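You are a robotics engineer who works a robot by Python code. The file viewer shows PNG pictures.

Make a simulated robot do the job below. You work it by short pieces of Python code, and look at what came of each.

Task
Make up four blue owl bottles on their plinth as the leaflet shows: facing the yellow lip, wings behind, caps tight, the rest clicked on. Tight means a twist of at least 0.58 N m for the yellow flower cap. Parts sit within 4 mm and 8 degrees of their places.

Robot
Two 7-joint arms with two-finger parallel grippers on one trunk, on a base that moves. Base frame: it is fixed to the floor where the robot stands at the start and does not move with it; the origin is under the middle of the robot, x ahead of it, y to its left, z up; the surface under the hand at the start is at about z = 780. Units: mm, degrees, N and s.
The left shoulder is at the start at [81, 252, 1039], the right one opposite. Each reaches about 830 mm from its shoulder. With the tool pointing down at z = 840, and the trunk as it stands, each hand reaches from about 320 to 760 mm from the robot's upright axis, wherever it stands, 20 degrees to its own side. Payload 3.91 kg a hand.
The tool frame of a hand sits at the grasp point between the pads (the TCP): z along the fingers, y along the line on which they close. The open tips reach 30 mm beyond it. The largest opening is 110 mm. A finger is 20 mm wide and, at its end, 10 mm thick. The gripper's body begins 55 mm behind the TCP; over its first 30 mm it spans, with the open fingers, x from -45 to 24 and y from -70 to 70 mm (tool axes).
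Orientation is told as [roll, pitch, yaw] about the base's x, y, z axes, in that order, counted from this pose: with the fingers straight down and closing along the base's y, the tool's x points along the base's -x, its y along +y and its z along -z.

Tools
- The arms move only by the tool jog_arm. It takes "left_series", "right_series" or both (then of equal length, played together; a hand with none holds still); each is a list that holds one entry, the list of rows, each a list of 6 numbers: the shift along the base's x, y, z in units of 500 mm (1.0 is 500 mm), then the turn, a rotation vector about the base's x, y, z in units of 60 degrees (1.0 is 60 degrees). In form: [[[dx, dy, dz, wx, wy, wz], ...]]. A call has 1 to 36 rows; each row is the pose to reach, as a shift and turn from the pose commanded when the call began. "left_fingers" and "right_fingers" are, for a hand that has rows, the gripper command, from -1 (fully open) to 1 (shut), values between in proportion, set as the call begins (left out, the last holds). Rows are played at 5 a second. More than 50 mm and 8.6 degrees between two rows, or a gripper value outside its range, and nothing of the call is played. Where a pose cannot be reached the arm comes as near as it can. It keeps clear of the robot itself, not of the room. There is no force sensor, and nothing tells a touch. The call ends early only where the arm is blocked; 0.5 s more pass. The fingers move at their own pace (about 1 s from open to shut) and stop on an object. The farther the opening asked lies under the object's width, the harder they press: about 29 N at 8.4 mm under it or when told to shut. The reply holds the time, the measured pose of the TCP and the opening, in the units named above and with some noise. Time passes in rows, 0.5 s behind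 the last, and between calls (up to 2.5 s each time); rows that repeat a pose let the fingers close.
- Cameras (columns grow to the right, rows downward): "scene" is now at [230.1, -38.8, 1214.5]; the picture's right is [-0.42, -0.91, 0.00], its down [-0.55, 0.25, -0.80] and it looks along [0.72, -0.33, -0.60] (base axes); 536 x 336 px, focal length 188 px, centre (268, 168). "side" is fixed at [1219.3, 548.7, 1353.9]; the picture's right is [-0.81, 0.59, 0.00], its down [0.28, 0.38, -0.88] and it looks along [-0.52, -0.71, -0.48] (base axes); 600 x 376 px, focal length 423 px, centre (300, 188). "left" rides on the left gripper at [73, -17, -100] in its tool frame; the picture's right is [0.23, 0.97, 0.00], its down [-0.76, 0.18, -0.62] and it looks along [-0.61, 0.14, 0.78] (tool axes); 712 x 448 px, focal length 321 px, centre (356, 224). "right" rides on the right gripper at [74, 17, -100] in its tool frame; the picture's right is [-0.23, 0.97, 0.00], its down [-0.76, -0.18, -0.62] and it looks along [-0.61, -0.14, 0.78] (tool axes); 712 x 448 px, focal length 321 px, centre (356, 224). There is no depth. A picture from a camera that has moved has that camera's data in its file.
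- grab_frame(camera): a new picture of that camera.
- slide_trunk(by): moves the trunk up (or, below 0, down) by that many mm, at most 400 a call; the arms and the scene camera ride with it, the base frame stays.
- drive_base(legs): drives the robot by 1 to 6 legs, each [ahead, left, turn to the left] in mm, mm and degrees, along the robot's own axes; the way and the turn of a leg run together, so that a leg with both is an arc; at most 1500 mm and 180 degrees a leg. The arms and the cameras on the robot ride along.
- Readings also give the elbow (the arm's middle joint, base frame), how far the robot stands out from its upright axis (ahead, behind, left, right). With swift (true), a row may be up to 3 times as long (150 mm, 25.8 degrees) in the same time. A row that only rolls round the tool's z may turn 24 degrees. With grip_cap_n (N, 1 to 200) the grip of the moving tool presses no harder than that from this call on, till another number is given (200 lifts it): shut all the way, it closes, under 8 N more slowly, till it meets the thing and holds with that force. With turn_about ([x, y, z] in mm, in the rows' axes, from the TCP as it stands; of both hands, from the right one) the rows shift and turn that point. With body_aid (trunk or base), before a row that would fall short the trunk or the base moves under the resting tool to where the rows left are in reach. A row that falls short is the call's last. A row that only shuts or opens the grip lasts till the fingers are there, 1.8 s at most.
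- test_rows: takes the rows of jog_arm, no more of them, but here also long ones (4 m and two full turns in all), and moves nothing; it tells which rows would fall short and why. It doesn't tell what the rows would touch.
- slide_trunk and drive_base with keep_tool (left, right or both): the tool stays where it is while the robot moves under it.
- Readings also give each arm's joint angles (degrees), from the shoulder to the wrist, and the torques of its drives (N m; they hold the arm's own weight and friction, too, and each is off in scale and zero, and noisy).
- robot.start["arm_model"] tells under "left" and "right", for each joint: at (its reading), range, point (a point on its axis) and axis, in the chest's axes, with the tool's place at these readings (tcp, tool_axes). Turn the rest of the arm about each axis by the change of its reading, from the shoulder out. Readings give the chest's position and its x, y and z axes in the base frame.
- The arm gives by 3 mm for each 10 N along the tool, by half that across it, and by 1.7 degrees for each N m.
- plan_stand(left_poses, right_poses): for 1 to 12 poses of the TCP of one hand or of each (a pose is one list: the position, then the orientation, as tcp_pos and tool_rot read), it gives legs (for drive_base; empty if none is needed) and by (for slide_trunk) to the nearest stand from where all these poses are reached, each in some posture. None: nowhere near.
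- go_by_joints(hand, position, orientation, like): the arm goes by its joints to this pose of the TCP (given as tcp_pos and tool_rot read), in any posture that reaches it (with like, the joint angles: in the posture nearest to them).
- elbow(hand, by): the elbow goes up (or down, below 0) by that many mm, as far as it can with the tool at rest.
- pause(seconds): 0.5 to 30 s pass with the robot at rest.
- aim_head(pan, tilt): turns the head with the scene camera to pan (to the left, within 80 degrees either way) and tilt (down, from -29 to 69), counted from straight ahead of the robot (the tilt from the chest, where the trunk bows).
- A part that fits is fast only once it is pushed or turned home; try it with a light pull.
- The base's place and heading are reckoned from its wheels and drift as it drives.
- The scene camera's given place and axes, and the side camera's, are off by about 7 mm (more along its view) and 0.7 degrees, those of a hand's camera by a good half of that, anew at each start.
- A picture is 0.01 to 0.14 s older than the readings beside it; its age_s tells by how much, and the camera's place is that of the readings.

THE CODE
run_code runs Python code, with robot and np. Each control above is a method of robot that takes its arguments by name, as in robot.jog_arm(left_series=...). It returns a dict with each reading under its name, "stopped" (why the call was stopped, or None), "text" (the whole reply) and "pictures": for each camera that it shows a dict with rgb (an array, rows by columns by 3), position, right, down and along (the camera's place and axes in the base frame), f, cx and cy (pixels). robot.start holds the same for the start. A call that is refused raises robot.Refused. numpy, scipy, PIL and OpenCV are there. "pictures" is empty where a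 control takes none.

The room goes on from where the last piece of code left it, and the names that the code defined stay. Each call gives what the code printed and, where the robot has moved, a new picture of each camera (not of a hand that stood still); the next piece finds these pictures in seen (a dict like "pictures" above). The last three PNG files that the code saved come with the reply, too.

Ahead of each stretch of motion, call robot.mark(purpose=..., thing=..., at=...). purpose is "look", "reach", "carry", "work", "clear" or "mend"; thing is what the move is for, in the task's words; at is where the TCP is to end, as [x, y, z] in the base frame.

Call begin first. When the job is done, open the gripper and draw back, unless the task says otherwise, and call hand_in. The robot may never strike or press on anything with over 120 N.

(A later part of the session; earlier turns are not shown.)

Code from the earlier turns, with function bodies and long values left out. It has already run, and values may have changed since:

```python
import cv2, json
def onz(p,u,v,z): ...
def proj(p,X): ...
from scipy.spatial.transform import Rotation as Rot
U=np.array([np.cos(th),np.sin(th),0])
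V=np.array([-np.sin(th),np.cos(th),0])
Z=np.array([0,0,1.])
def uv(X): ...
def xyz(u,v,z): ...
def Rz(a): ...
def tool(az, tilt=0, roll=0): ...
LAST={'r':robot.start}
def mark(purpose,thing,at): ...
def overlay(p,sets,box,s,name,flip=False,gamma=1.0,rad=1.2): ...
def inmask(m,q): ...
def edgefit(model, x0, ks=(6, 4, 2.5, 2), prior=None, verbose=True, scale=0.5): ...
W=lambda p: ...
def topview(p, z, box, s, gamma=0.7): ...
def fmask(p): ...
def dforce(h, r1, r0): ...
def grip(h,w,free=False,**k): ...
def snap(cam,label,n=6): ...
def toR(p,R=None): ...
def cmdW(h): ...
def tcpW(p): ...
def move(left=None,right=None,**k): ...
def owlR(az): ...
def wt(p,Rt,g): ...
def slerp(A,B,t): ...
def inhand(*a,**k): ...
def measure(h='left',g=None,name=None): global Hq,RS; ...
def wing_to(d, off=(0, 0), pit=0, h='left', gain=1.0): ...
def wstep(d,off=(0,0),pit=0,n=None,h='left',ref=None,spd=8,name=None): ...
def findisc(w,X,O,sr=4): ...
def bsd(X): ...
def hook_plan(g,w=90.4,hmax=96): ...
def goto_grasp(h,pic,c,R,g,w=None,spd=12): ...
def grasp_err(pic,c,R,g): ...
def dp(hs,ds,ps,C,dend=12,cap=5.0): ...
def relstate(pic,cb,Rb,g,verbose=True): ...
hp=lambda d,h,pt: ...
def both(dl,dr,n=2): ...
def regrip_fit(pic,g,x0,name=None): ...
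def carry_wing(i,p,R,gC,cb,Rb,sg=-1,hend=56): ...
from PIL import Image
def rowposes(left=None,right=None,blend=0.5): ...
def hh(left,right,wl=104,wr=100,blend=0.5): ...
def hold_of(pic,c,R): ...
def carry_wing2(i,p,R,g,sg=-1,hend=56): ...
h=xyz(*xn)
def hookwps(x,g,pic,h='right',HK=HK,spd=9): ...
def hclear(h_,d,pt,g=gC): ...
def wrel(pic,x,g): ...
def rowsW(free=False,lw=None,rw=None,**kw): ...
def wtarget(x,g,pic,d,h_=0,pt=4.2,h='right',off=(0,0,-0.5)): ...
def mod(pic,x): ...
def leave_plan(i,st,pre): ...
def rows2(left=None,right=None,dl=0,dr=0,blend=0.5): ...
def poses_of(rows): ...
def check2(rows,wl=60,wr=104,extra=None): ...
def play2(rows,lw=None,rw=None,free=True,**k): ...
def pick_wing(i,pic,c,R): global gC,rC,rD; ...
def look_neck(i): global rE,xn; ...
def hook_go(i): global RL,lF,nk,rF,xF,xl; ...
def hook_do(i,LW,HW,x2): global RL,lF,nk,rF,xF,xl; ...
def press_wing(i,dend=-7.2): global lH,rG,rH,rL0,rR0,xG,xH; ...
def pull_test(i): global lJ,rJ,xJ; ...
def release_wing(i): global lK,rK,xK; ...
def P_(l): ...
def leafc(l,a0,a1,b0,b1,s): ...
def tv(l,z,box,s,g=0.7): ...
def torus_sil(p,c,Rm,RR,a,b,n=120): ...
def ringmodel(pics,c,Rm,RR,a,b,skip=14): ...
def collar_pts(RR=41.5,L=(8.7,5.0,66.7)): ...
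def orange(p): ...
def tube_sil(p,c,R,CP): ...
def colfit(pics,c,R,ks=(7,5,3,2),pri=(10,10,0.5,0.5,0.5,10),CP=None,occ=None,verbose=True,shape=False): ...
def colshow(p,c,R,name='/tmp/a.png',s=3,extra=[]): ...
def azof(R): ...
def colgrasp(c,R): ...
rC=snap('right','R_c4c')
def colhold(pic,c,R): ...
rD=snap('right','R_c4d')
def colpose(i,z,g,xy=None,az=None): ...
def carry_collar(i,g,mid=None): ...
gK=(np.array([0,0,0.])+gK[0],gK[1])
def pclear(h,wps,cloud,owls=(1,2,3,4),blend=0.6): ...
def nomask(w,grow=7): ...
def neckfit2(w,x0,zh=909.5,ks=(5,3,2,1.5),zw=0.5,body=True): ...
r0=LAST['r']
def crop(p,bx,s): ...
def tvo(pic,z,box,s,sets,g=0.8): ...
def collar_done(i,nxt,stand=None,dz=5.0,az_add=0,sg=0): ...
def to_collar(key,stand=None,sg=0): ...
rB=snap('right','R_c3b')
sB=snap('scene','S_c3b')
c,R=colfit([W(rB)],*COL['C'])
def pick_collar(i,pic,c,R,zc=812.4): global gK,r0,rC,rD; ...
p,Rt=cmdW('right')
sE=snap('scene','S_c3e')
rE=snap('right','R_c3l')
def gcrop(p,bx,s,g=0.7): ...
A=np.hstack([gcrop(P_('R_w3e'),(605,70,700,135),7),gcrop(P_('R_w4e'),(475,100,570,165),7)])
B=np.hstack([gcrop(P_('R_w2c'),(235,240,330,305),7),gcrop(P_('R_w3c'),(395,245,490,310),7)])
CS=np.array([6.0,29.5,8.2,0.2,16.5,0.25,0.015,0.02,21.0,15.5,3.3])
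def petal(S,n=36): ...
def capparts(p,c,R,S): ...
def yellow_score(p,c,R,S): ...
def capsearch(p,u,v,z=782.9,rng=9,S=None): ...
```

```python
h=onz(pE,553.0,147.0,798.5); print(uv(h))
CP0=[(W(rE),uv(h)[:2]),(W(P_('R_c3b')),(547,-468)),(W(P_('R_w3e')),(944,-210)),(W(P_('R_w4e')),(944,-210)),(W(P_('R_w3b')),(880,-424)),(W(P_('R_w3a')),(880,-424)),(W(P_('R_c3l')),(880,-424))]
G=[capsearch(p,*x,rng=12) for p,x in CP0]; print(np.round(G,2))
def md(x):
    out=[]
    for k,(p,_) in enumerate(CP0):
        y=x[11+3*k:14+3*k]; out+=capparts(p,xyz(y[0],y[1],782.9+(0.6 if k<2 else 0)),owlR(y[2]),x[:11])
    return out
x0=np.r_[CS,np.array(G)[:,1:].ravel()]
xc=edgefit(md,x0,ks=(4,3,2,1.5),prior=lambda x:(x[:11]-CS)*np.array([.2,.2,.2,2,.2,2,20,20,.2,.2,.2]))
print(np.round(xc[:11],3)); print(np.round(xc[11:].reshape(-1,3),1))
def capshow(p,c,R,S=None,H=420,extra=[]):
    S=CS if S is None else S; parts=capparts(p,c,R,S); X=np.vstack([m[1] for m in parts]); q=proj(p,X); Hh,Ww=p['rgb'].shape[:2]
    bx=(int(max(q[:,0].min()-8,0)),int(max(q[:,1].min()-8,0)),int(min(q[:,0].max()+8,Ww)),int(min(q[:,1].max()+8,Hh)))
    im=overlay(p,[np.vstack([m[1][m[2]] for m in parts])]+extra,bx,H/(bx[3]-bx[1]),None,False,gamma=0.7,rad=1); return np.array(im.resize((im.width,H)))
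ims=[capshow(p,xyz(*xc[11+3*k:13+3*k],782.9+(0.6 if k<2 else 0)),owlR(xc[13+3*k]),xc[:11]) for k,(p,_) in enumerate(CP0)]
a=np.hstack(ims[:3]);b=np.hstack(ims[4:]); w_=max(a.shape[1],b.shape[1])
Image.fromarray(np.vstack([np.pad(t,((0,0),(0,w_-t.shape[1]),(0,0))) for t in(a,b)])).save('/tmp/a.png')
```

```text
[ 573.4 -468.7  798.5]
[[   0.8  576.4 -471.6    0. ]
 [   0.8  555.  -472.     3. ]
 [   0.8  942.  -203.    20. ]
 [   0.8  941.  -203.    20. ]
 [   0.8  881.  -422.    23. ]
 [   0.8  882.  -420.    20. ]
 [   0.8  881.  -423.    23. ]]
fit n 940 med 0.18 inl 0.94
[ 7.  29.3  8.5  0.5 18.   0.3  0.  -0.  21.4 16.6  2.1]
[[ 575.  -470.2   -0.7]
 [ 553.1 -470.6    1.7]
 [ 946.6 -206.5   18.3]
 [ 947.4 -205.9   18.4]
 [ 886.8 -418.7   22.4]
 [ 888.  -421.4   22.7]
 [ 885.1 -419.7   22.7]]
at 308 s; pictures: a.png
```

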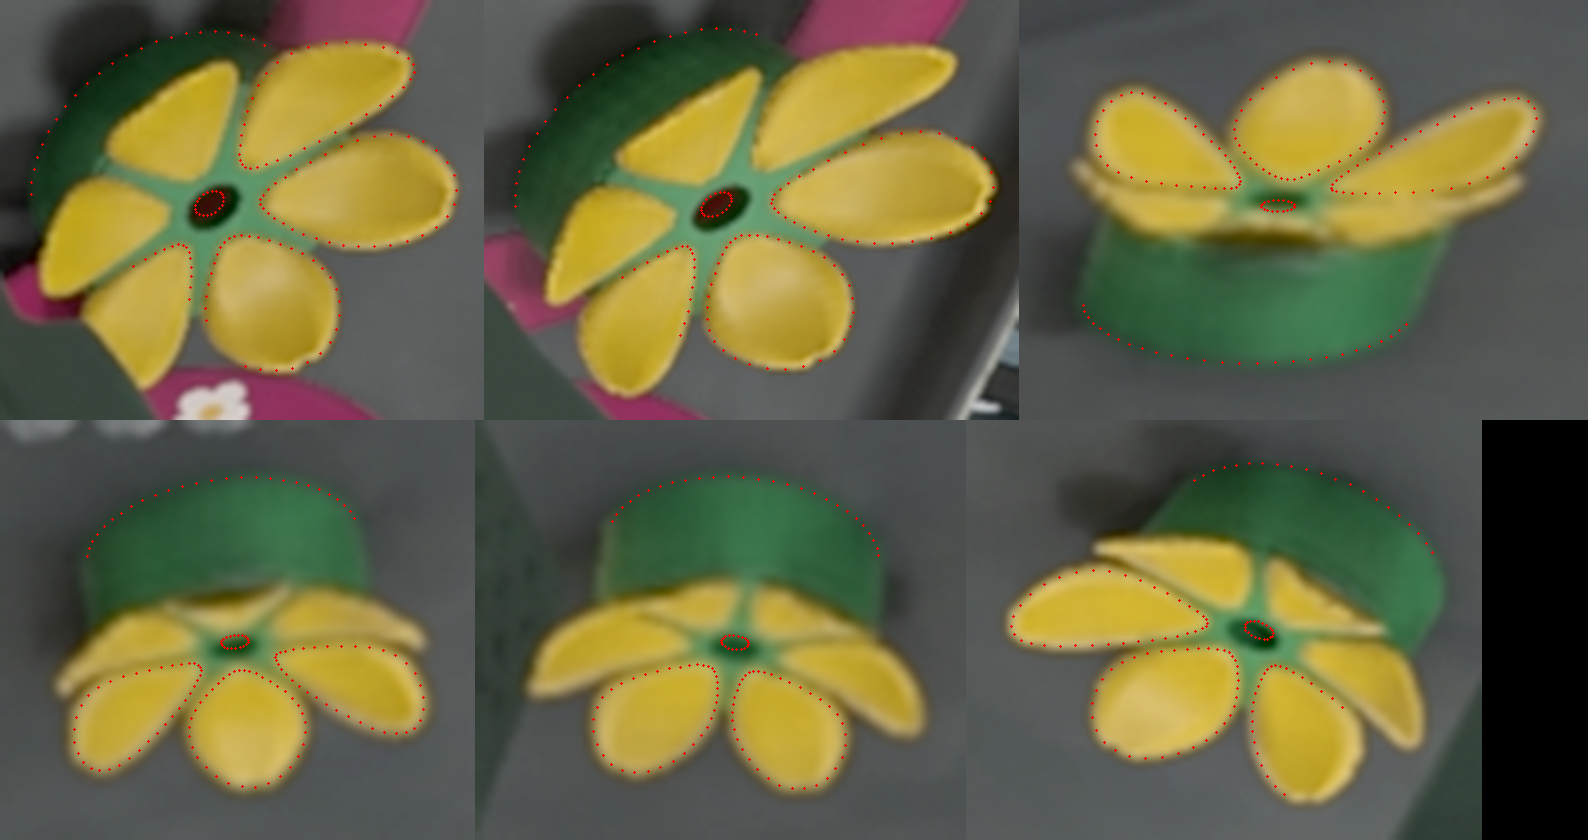

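```python
np.set_printoptions(precision=2,suppress=True)
S0=xc[:11].copy(); S0[9]=17.4; S0[10]=3.5; CS=S0.copy()
xc=edgefit(md,np.r_[S0,xc[11:]],ks=(1.5,1.2),prior=lambda x:(x[:11]-S0)*np.array([.2,.2,.2,2,.2,2,20,20,.2,.2,.2])); CS=xc[:11].copy(); print(np.round(CS,4).tolist(),petal(CS)[18])
np.set_printoptions(precision=1,suppress=True)
CAPS={1:np.array([531,-208,0.]),2:xc[11:14].copy(),3:np.array([947,-206,18.3]),4:np.array([886.5,-420,22.6])}
p,Rt=cmdW('right'); u0,v0,_=uv(p)
mark('mend','collar for owl 3',toR(xyz(u0+20,v0,815.5)))
r=move(right=[(xyz(u0+13,v0,850),Rt,22),(xyz(u0+19,v0,824),Rt,14),(xyz(u0+20,v0,815.0),Rt,6)],free=False)
rM=snap('right','R_c3m'); cM,RM=colfit([W(rM)],*wt(*tcpW(rM),gK),pri=(10,10,5,3,3,10)); colhold(rM,cM,RM)
def capfit(p,c,R,ks=(5,3,2,1.5),pri=(10,10,0.7,1,1,20),verbose=True):
    def st(x): return c+x[0]*U+x[1]*V+x[2]*Z,Rot.from_rotvec(np.radians(x[3]*U+x[4]*V+x[5]*Z)).as_matrix()@R
    x=edgefit(lambda x:capparts(p,*st(x),CS),np.zeros(6),ks=ks,prior=lambda x:x/np.array(pri),verbose=verbose); c2,R2=st(x)
    if verbose: print('cap',uv(c2),'az',round(azof(R2),1),'up',np.round(np.degrees(uv(R2[:,2]*100)[:2]/100),1))
    return c2,R2
sM=snap('scene','S_c3m'); g=capsearch(W(sM),*CAPS[2][:2],rng=12); print(g)
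```

```text
fit n 1013 med 0.2 inl 0.96
[6.9829, 29.2936, 8.5448, 0.4724, 17.8746, 0.2975, 0.0071, -0.0326, 21.4695, 17.7786, 3.861] [29.29  0.   28.05]
  right at [ 708.  -497.   814.7] lag [ 0.2  1.6 -0.3] [-0.  -0.   0.1] w 88.1 q [120, 59, -91, 76, 89, -86, -74] tq [14.35, -0.39, 6.4, 0.44, -0.23, 0.19, -0.03]
collar [ 708.1 -499.   784.5] az 181.7 up [ 0.2 -0.6] n 225 med 0.26 
ring in tool [ 1.  -0.2 30.1] axis [ 0.6 -0.2] yaw 90.1
(np.float64(0.892), np.float64(575.8950312669932), np.float64(-469.09902866945004), np.float64(-3.0))
at 309 s; pictures: scene, right, side
```

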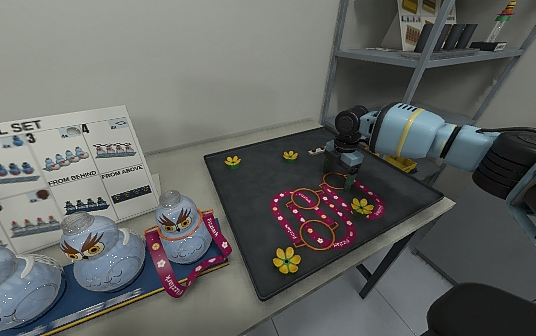

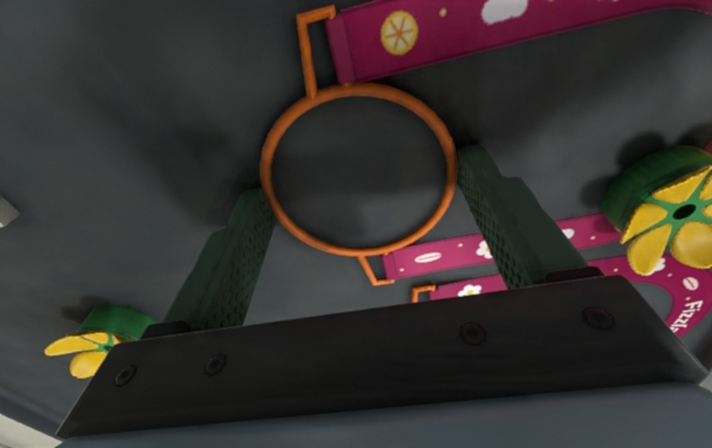

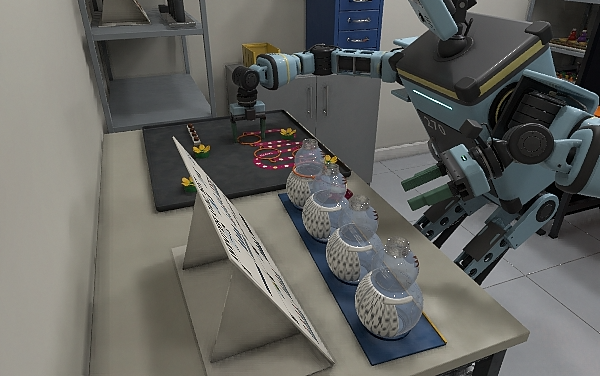

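```python
p,Rt=cmdW('right'); cc=xyz(575.3,-470,783.3); Rg=tool(58.5,0)
mark('mend','flower cap standing on the strap',toR(cc+Z*35))
go=[(p+Z*14,Rt,10),(p+Z*50-U*20,slerp(Rt,Rg,0.2),30),(cc+Z*78,Rg,35)]
rows=rows2(right=go,dr=1); r=play2(rows,rw=97)
rN=snap('right','R_capm'); cN,RN=capfit(W(rN),cc,owlR(-1.5)); Image.fromarray(capshow(W(rN),cN,RN,H=600)).save('/tmp/a.png')
```

```text
right at [ 577.7 -467.7  861.4] lag [2.2 0.8 0.1] [-0.2  0.1  0.1] w 96.9 q [122, 78, -88, 112, 90, -92, -25] tq [9.82, -1.15, 6.91, 0.51, 0.16, -0.55, 0.08]
fit n 249 med 0.23 inl 0.88
cap [ 574.6 -470.6  782.7] az 359.2 up [-0.5  0. ]
at 312 s; pictures: scene, right, side, a.png
```

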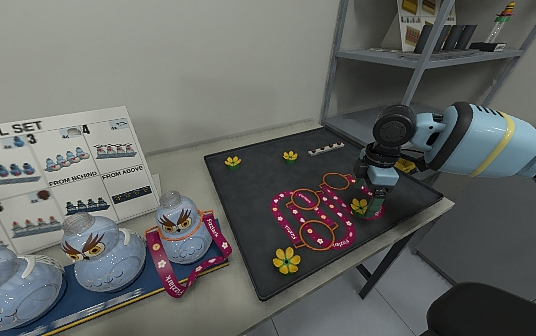

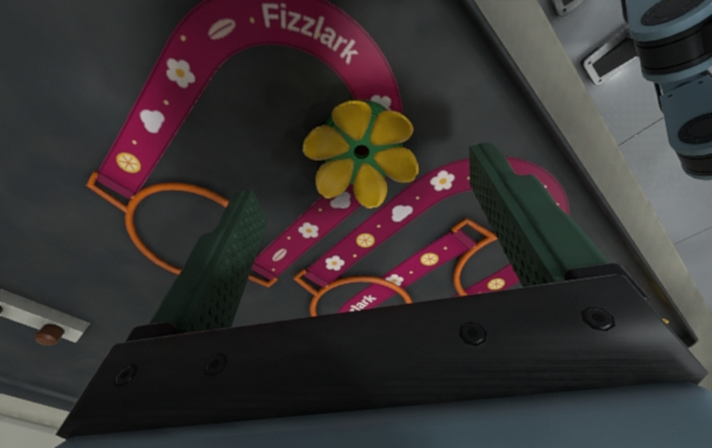

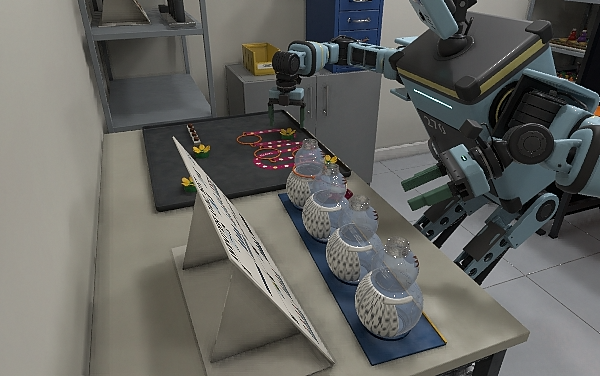

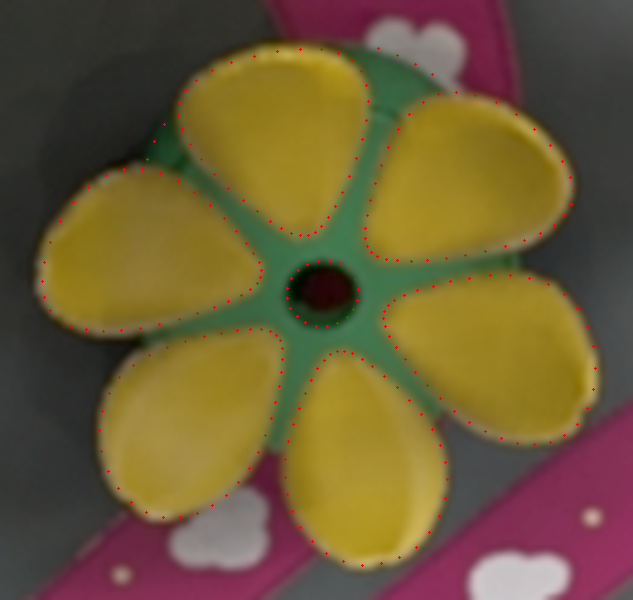

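```python
def capgrasp(c,R,azt,dz=36.5):
    a=azof(R); k=np.round((azt-a)/60); return c+Z*dz,tool(a+60*k,0)
def goto_abs(h,pic,tg,spd=14,w=None,free=True,zoff=True):
    p,Rt=tcpW(pic); pc,Rc=cmdW(h); off=(pc-p)*np.array([1,1,1 if zoff else 0])
    return move(**{h:[(tg[0]+off,tg[1]@Rt.T@Rc,spd,5)]},**({h[0]+'w':w} if w else {}),free=free)
def caphold(pic,c,R):
    p,Rt=tcpW(pic); a=Rt.T@(c-p); Rr=Rt.T@R; print('cap in tool',np.round(a,1),'axis',np.round(np.degrees(Rr[:2,2]),1),'yaw',round(float(np.degrees(np.arctan2(Rr[1,0],Rr[0,0]))+30)%60-30,1)); return R.T@(p-c),R.T@Rt
r=goto_abs('right',rN,capgrasp(cN,RN,58.5),w=72)
rO=snap('right','R_capn'); cO,RO=capfit(W(rO),cN,RN,pri=(10,10,3,1,1,20)); g=caphold(rO,cO,RO)
r=grip('right',20)
rP=snap('right','R_capo'); cP,RP=capfit(W(rP),cO,RO,pri=(10,10,3,5,5,20)); gP=caphold(rP,cP,RP)
Image.fromarray(np.hstack([gcrop(rO,(250,70,480,290),3),gcrop(rP,(250,70,480,290),3)])).save('/tmp/a.png')
```

```text
right at [ 574.  -468.5  819.5] lag [0.1 0.9 0.3] [ 0.2  0.1 -0. ] w 71.9 q [117, 79, -89, 112, 87, -85, -26] tq [9.4, -0.08, 7.03, 0.78, 0.01, -0.42, 0.13]
fit n 182 med 0.37 inl 0.8
cap [ 575.7 -468.9  781.1] az 358.9 up [-1.1  0.1]
cap in tool [-2.1 -1.1 38.3] axis [0.3 1.1] yaw 0.3
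  right at [ 574.1 -468.5  819.4] lag [0.2 0.6 0.1] [ 0.1  0.1 -0. ] w 47.3 q [117, 79, -89, 112, 87, -85, -26] tq [9.34, 0.45, 6.92, 1.32, 0.08, -0.42, 0.06]
fit n 145 med 0.27 inl 0.82
cap [ 575.5 -468.5  781.8] az 358.5 up [-1.3  0.3]
cap in tool [-2.  -0.8 37.6] axis [0.2 1.4] yaw 0.6
at 314 s; pictures: scene, right, side, a.png
```

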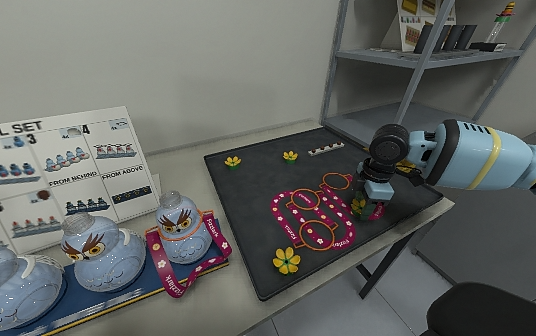

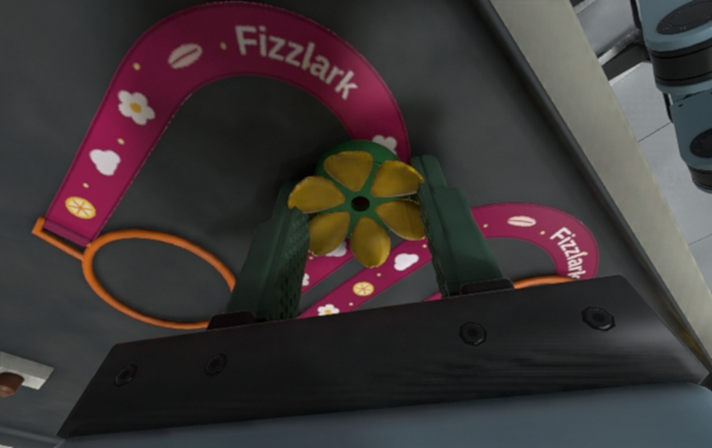

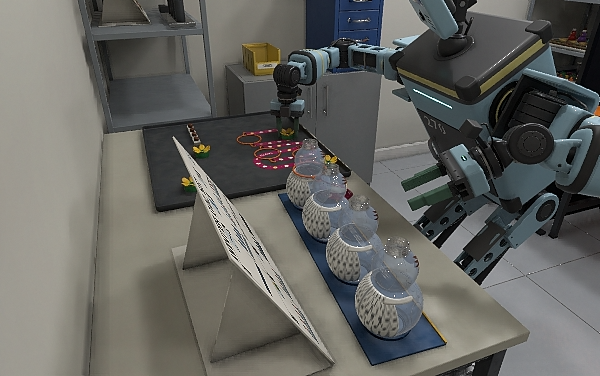

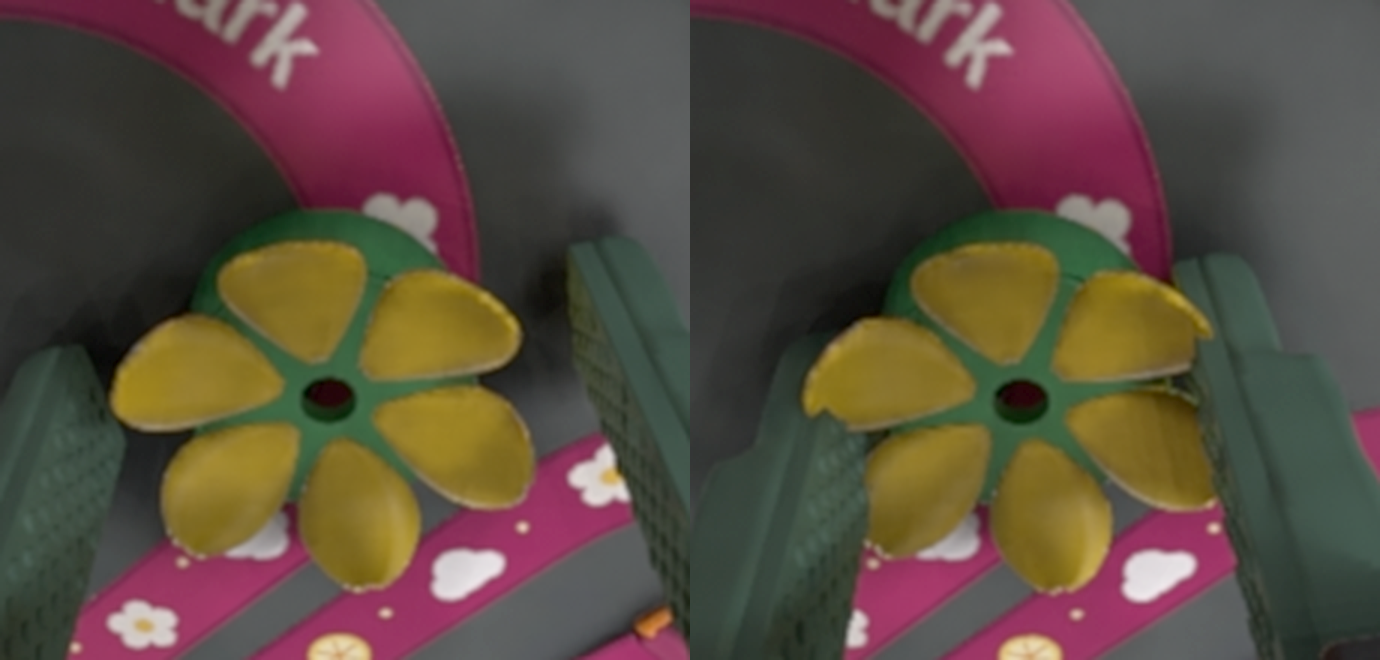

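```python
p,Rt=cmdW('right'); Rg=tool(80,0); r0=LAST['r']
mark('mend','flower cap, to a free spot',toR(xyz(800,-290,818)))
r=move(right=[(p+Z*12,Rt,10),(p+Z*45+xyz(25,20,0),Rt,30),(xyz(785,-302,860),Rg,42),(xyz(800,-290,830),Rg,20),(xyz(800,-290,818.0),Rg,6)],free=False,blend=0.6)
rQ=snap('right','R_capq'); cQ,RQ=capfit(W(rQ),*wt(*tcpW(rQ),gP),pri=(10,10,3,5,5,20)); caphold(rQ,cQ,RQ)
```

```text
right at [ 799.8 -290.4  820.6] lag [-1.1 -1.1  2.6] [ 0.  -0.2  0.1] w 47.3 q [121, 27, -92, 57, 90, -86, -50] tq [18.63, -0.76, 4.87, 0.65, 0.06, -0.41, 0.02]
fit n 141 med 0.29 inl 0.9
cap [ 799.9 -289.7  783.6] az 19.3 up [-1.5  0.5]
cap in tool [-1.5 -0.6 37.1] axis [-0.3  1.4] yaw 0.8
at 319 s; pictures: scene, right, side
```

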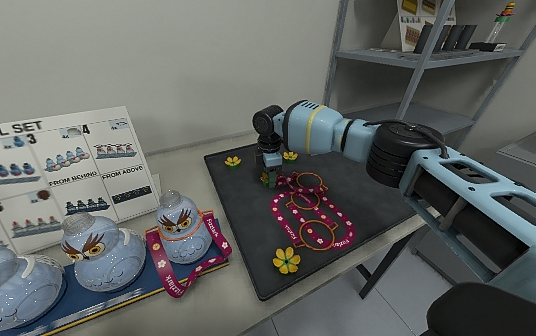

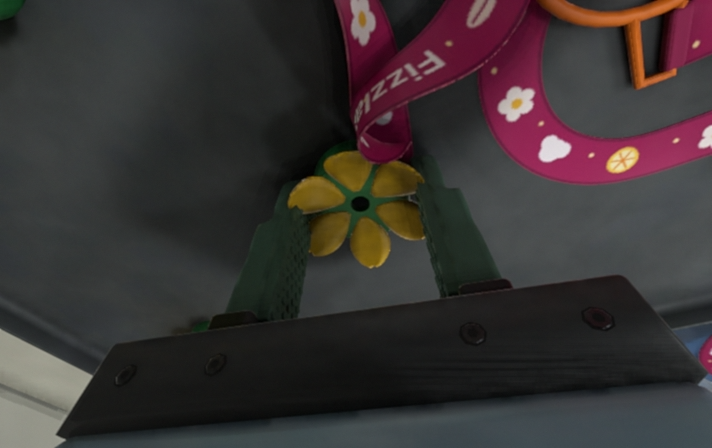

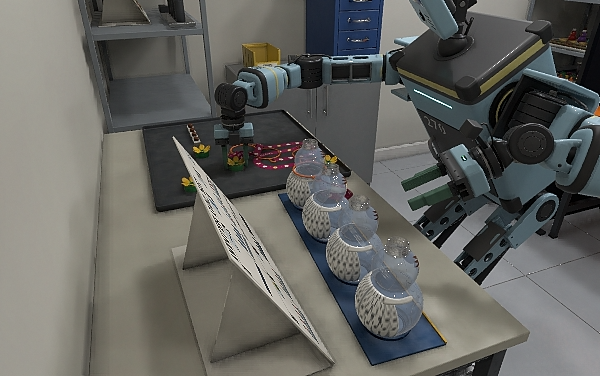

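```python
sQ=snap('scene','S_capq',10); dQ=snap('side','D_capq',10); lQ=snap('left','L_capq')
Image.fromarray(gcrop(rQ,(250,0,712,290),3.2,0.6)).save('/tmp/a.png')
Image.fromarray(np.hstack([gcrop(sQ,(245,145,365,255),7),np.pad(gcrop(dQ,(210,120,310,190),7),((0,280),(0,0),(0,0)))])).save('/tmp/b.png')
Image.fromarray(gcrop(rQ,(310,110,450,230),8,0.5)).save('/tmp/c.png')
```

```text
at 321 s; pictures: a.png, b.png, c.png
```

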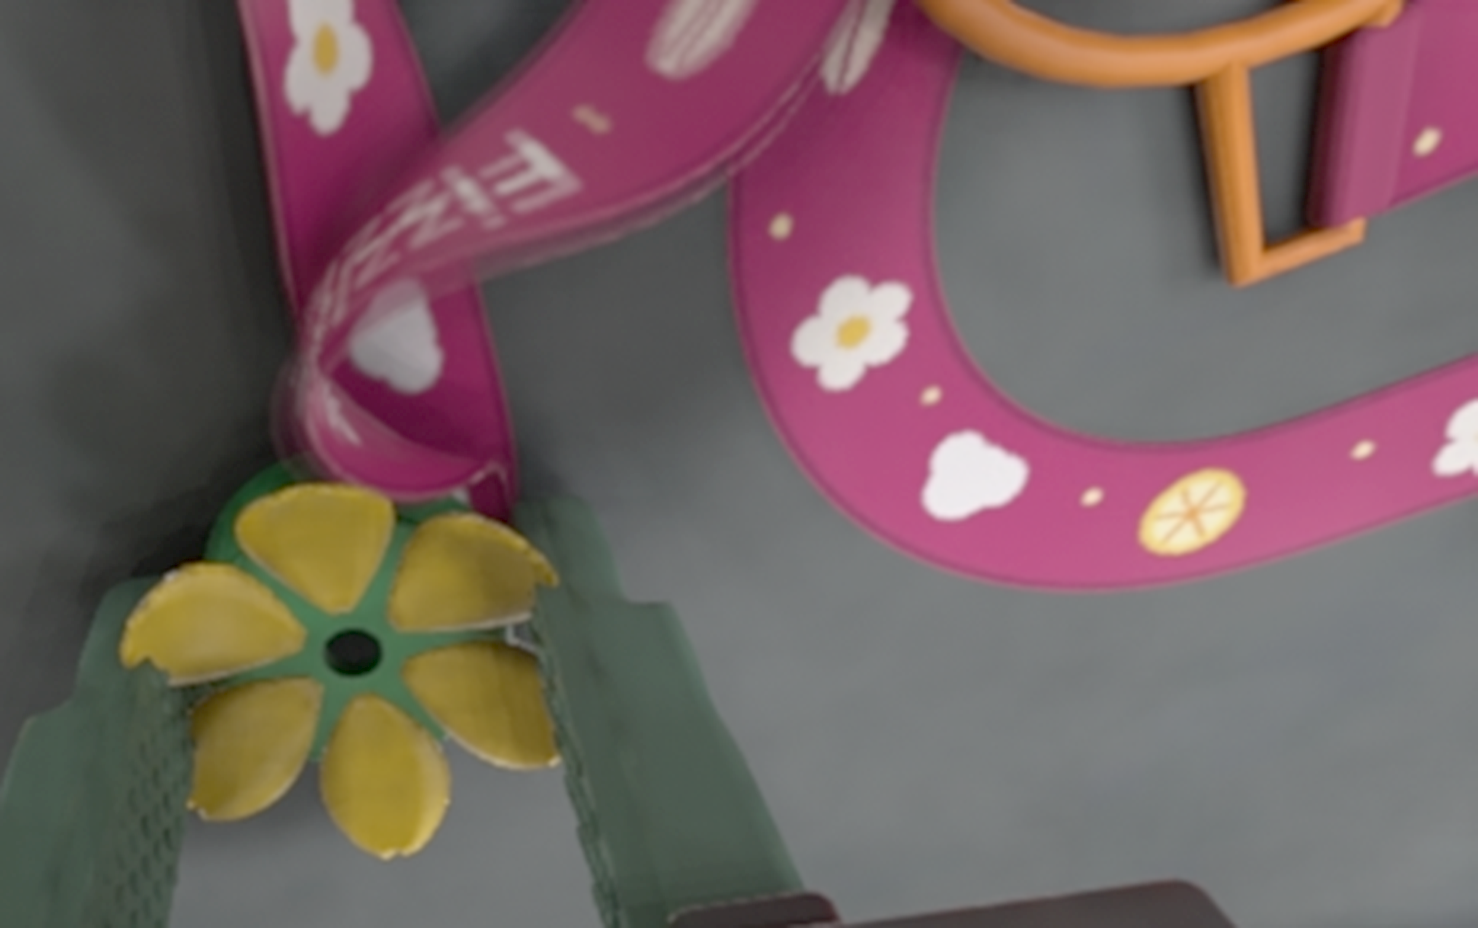

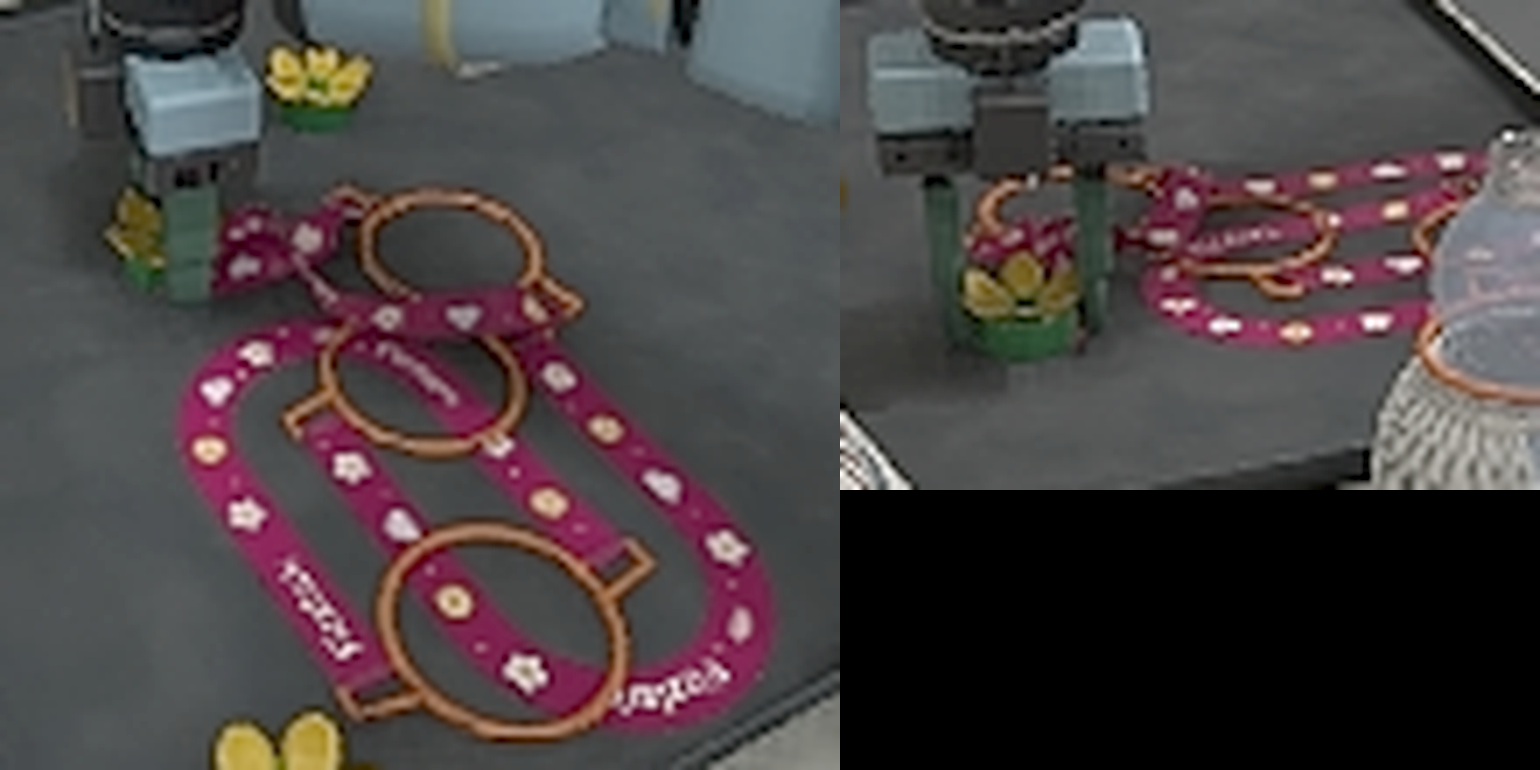

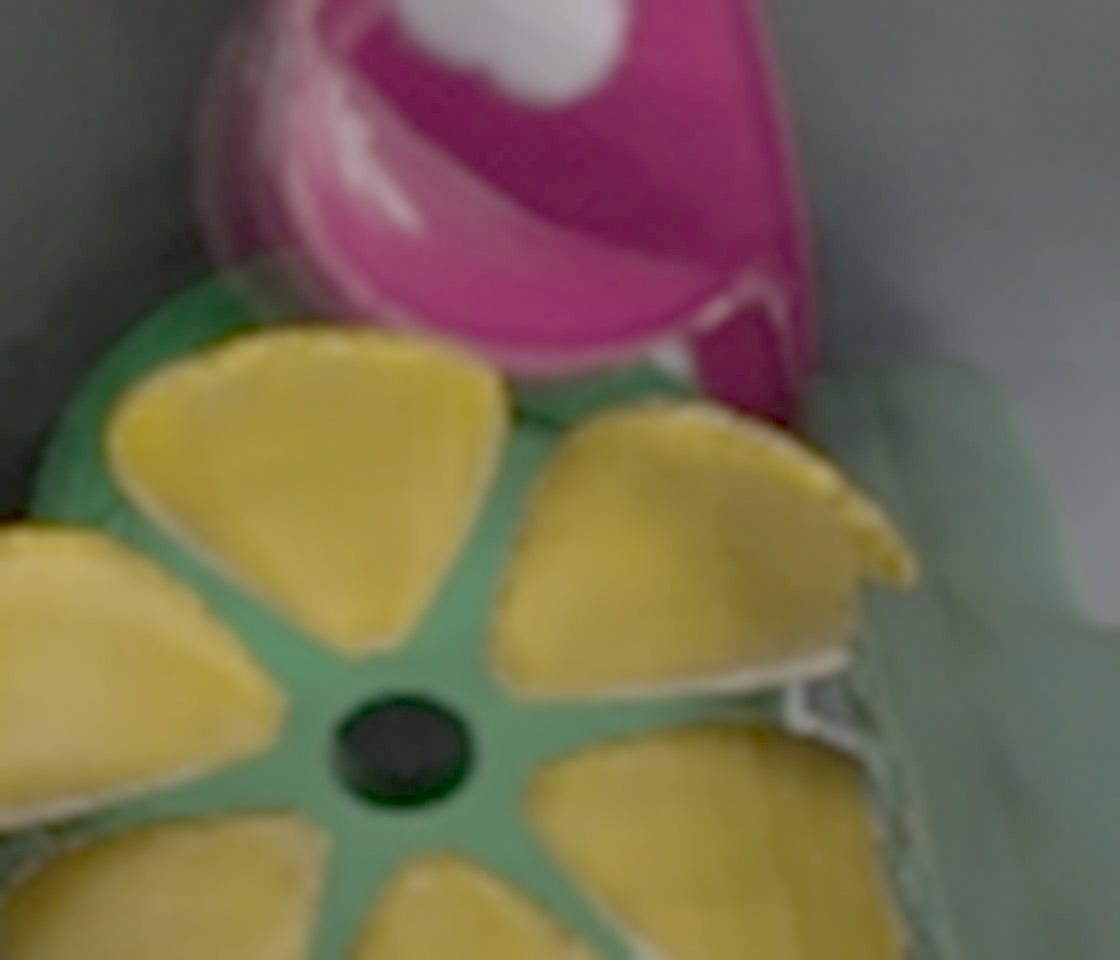

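```python
r=grip('right',66)
rS=snap('right','R_caps'); dS=snap('side','D_caps',10); sS=snap('scene','S_caps',10)
cS,RS_=capfit(W(rS),cQ,RQ,pri=(10,10,3,5,5,20)); caphold(rS,cS,RS_)
Image.fromarray(np.hstack([gcrop(p,(270,40,490,280),3.3,0.55) for p in(rQ,rS)])).save('/tmp/a.png')
Image.fromarray(np.hstack([gcrop(p,(212,135,272,180),12) for p in(dQ,dS)])).save('/tmp/b.png')
```

```text
right at [ 799.3 -289.2  817.9] lag [-1.6  0.  -0.1] [-0.  -0.1  0.1] w 66.7 q [121, 27, -92, 58, 90, -86, -50] tq [21.43, -0.54, 5.82, 1.41, 0.11, -0.36, 0.06]
fit n 150 med 0.32 inl 0.85
cap [ 795.5 -287.2  784.2] az 13.0 up [4.2 2.9]
cap in tool [-2.2  3.4 33.7] axis [-3.6 -3.8] yaw 7.2
at 321 s; pictures: scene, right, side, a.png, b.png
```

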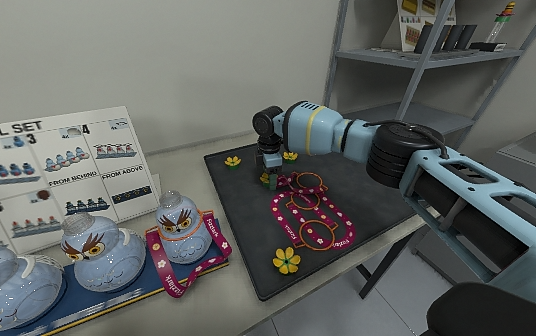

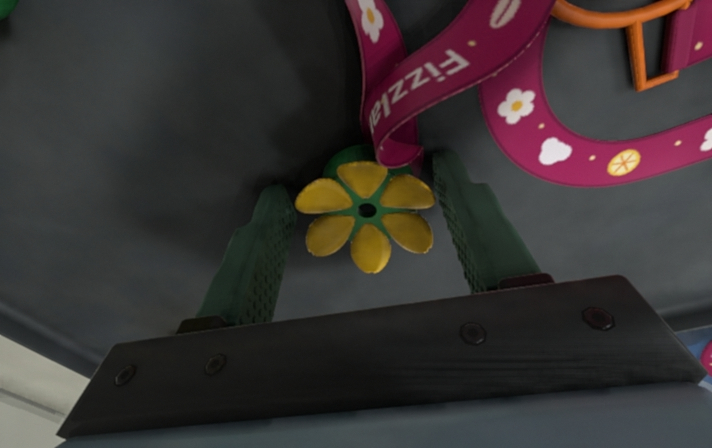

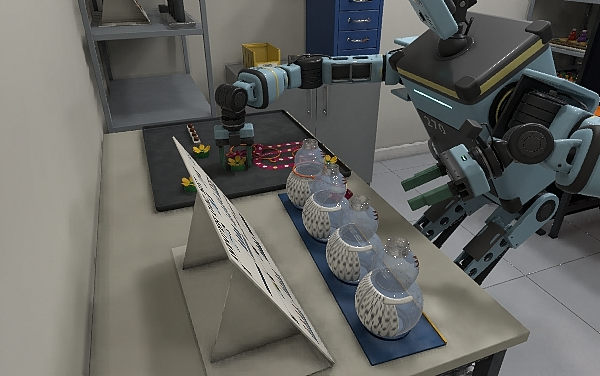

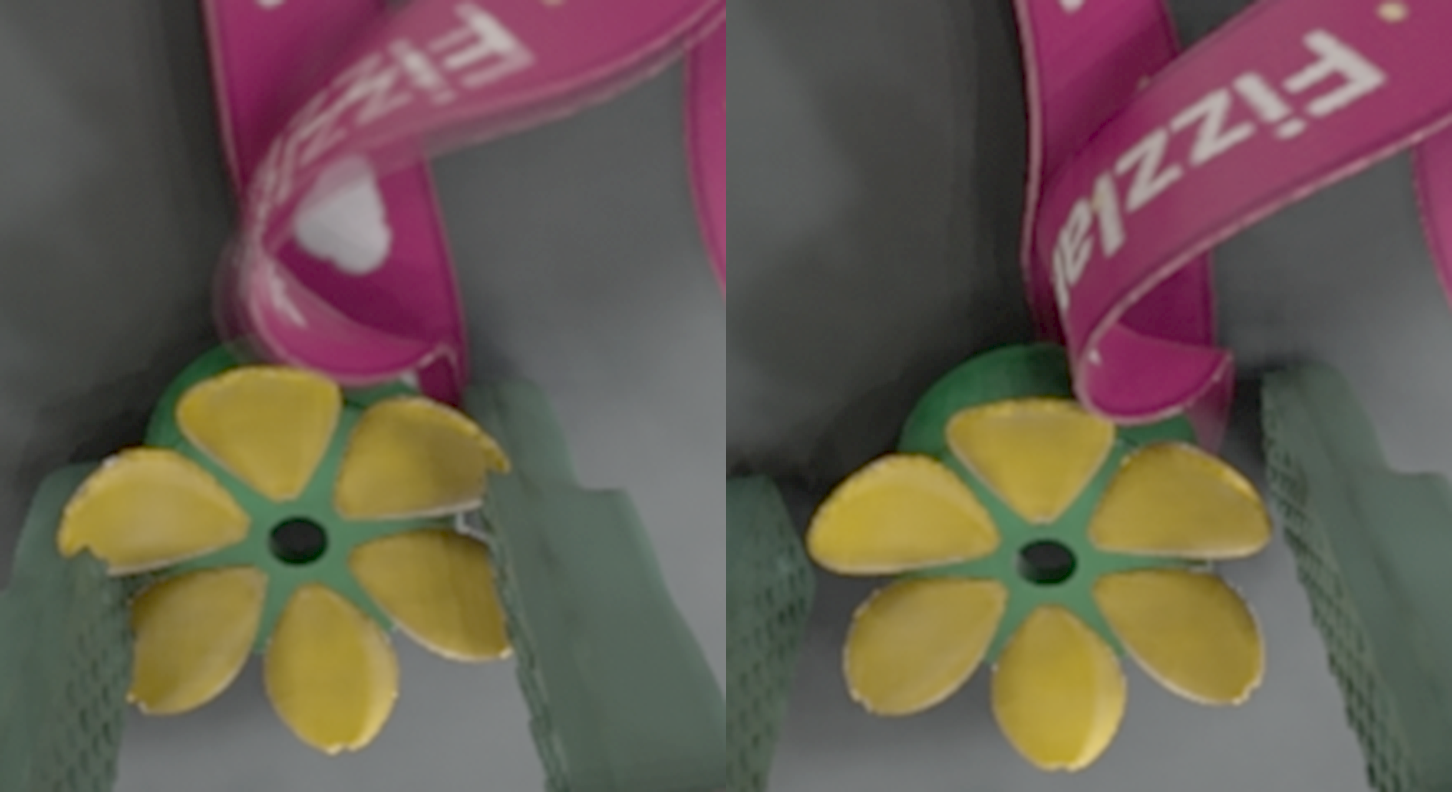

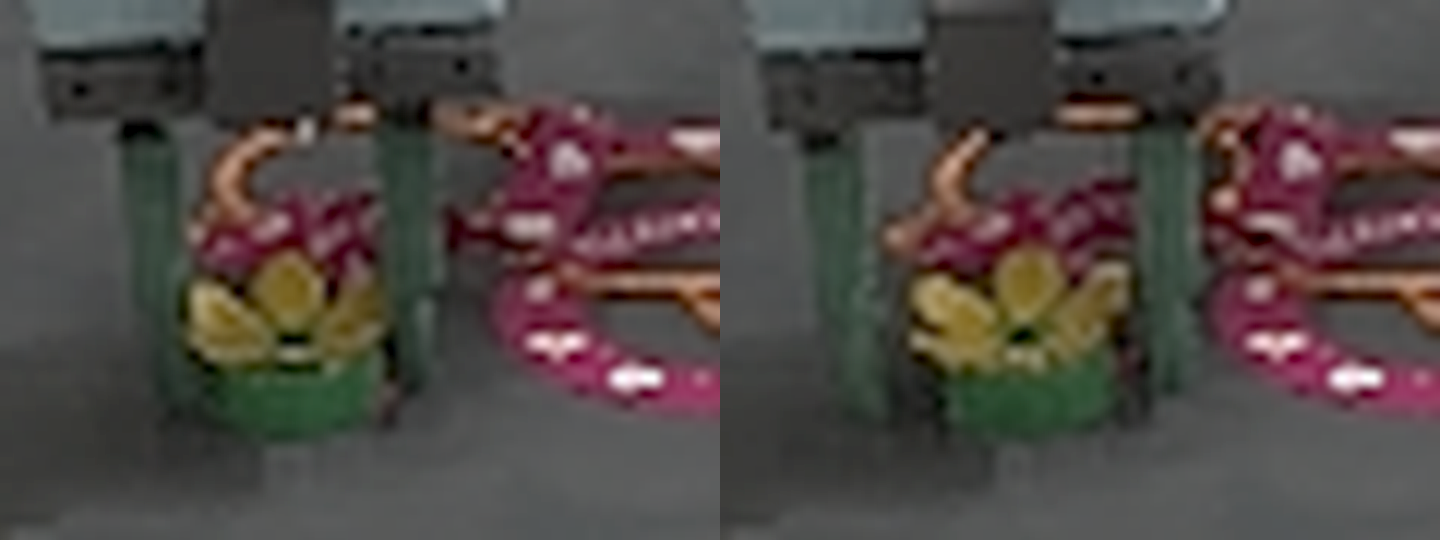

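```python
p,Rt=cmdW('right')
p1=p+Z*8+Rt[:,0]*-1.5+Rt[:,1]*2
r=rowsW(right=[(p1,Rt)],free=True)
r=grip('right',20)
p,Rt=cmdW('right')
r=move(right=[(p+Z*26,Rt,9)])
rT=snap('right','R_capt'); dT=snap('side','D_capt',10); sT=snap('scene','S_capt',10)
cT,RT=capfit(W(rT),*wt(*tcpW(rT),(gP[0]+np.array([0,0,6.]),gP[1])),pri=(10,10,5,5,5,20),ks=(8,5,3,2)); gP=caphold(rT,cT,RT)
Image.fromarray(gcrop(rT,(250,0,600,290),3.3,0.55)).save('/tmp/a.png')
Image.fromarray(np.hstack([gcrop(dT,(212,125,282,180),11),gcrop(sT,(255,155,315,210),11)])).save('/tmp/b.png')
```

```text
right at [ 797.8 -288.6  825.9] lag [-1.4 -1.1 -0.1] [ 0.1 -0.1  0.2] w 66.7 q [121, 28, -91, 59, 90, -87, -49] tq [20.83, -0.61, 6.01, 1.17, 0.19, -0.57, 0.14]
  right at [ 797.6 -288.3  826.2] lag [-1.1 -0.5  0.2] [ 0.1 -0.1  0.2] w 49.0 q [121, 28, -91, 59, 90, -87, -49] tq [20.63, -0.52, 5.69, 1.21, 0.08, -0.36, 0.06]
  right at [ 797.6 -288.3  852.1] lag [-1.1 -0.5  0.1] [ 0.1 -0.1  0.2] w 49.0 q [123, 28, -90, 59, 90, -90, -49] tq [21.63, -1.23, 6.31, 0.69, 0.13, -0.49, 0.09]
fit n 154 med 0.25 inl 0.88
cap [ 797.6 -285.1  811. ] az 17.9 up [1.8 2.9]
cap in tool [-3.9  0.1 41. ] axis [-3.3 -1.3] yaw 2.4
at 324 s; pictures: scene, right, side, a.png, b.png
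```

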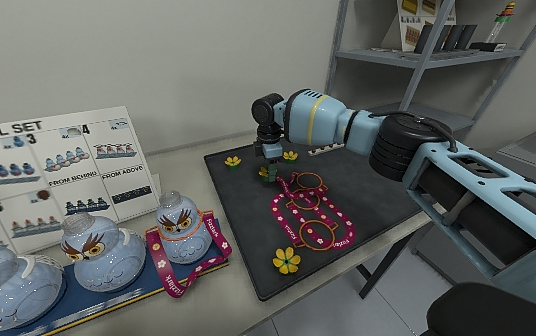

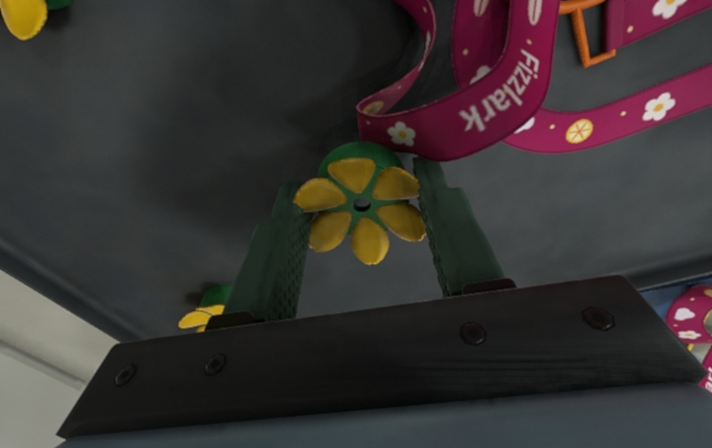

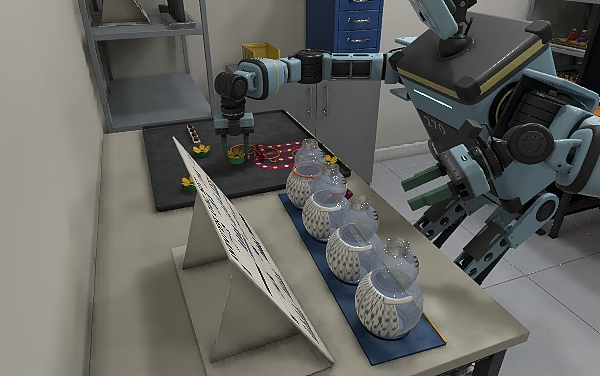

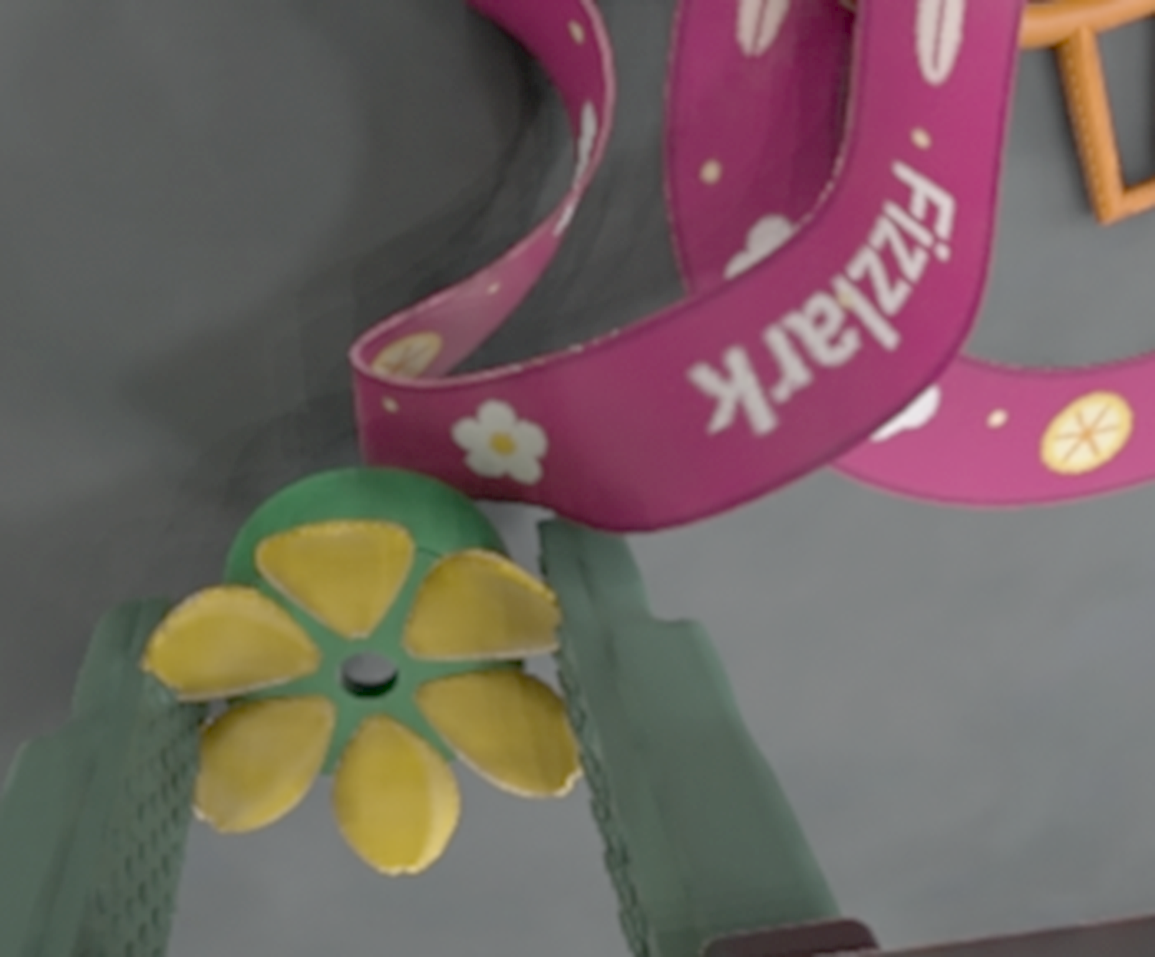

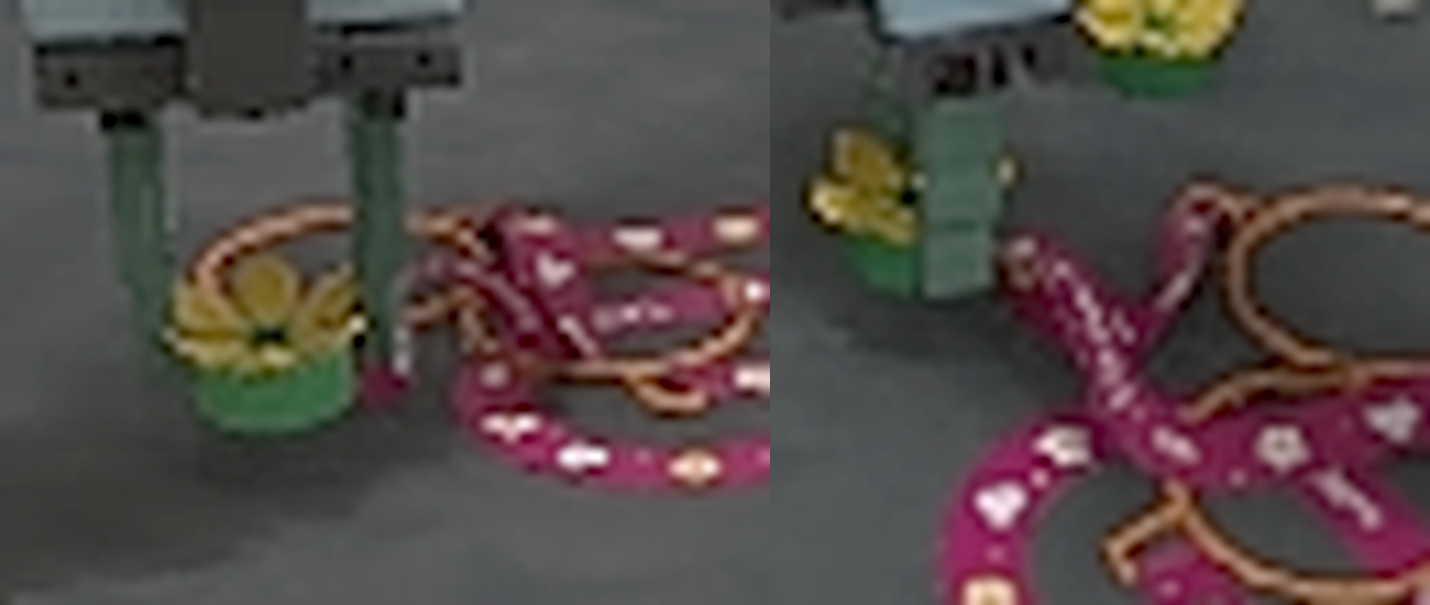

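```python
p,Rt=cmdW('right'); r0=LAST['r']
mark('mend','flower cap, to a free spot',toR(xyz(795,-222,825)))
r=move(right=[(xyz(797,-245,852),Rt,22),(xyz(796,-224,838),Rt,16),(xyz(796,-222,824.5),Rt,6)],free=False)
rU=snap('right','R_capu'); sU=snap('scene','S_capu',10); dU=snap('side','D_capu',10)
cU,RU=capfit(W(rU),*wt(*tcpW(rU),gP),pri=(10,10,5,5,5,20)); caphold(rU,cU,RU)
Image.fromarray(topview(W(sU),785,(480,860,-560,-170),3)).save('/tmp/a.png')
```

```text
right at [ 797.  -221.4  824.7] lag [-0.1 -0.1  0.2] [ 0.  -0.   0.1] w 49.0 q [121, 20, -91, 57, 89, -87, -44] tq [19.73, -0.8, 5.42, 1.75, 0.02, -0.13, 0.1]
fit n 160 med 0.24 inl 0.88
cap [ 796.5 -218.1  783.6] az 17.7 up [1.9 2.8]
cap in tool [-4.   0.1 41. ] axis [-3.1 -1.5] yaw 2.6
at 326 s; pictures: scene, right, side, a.png
```

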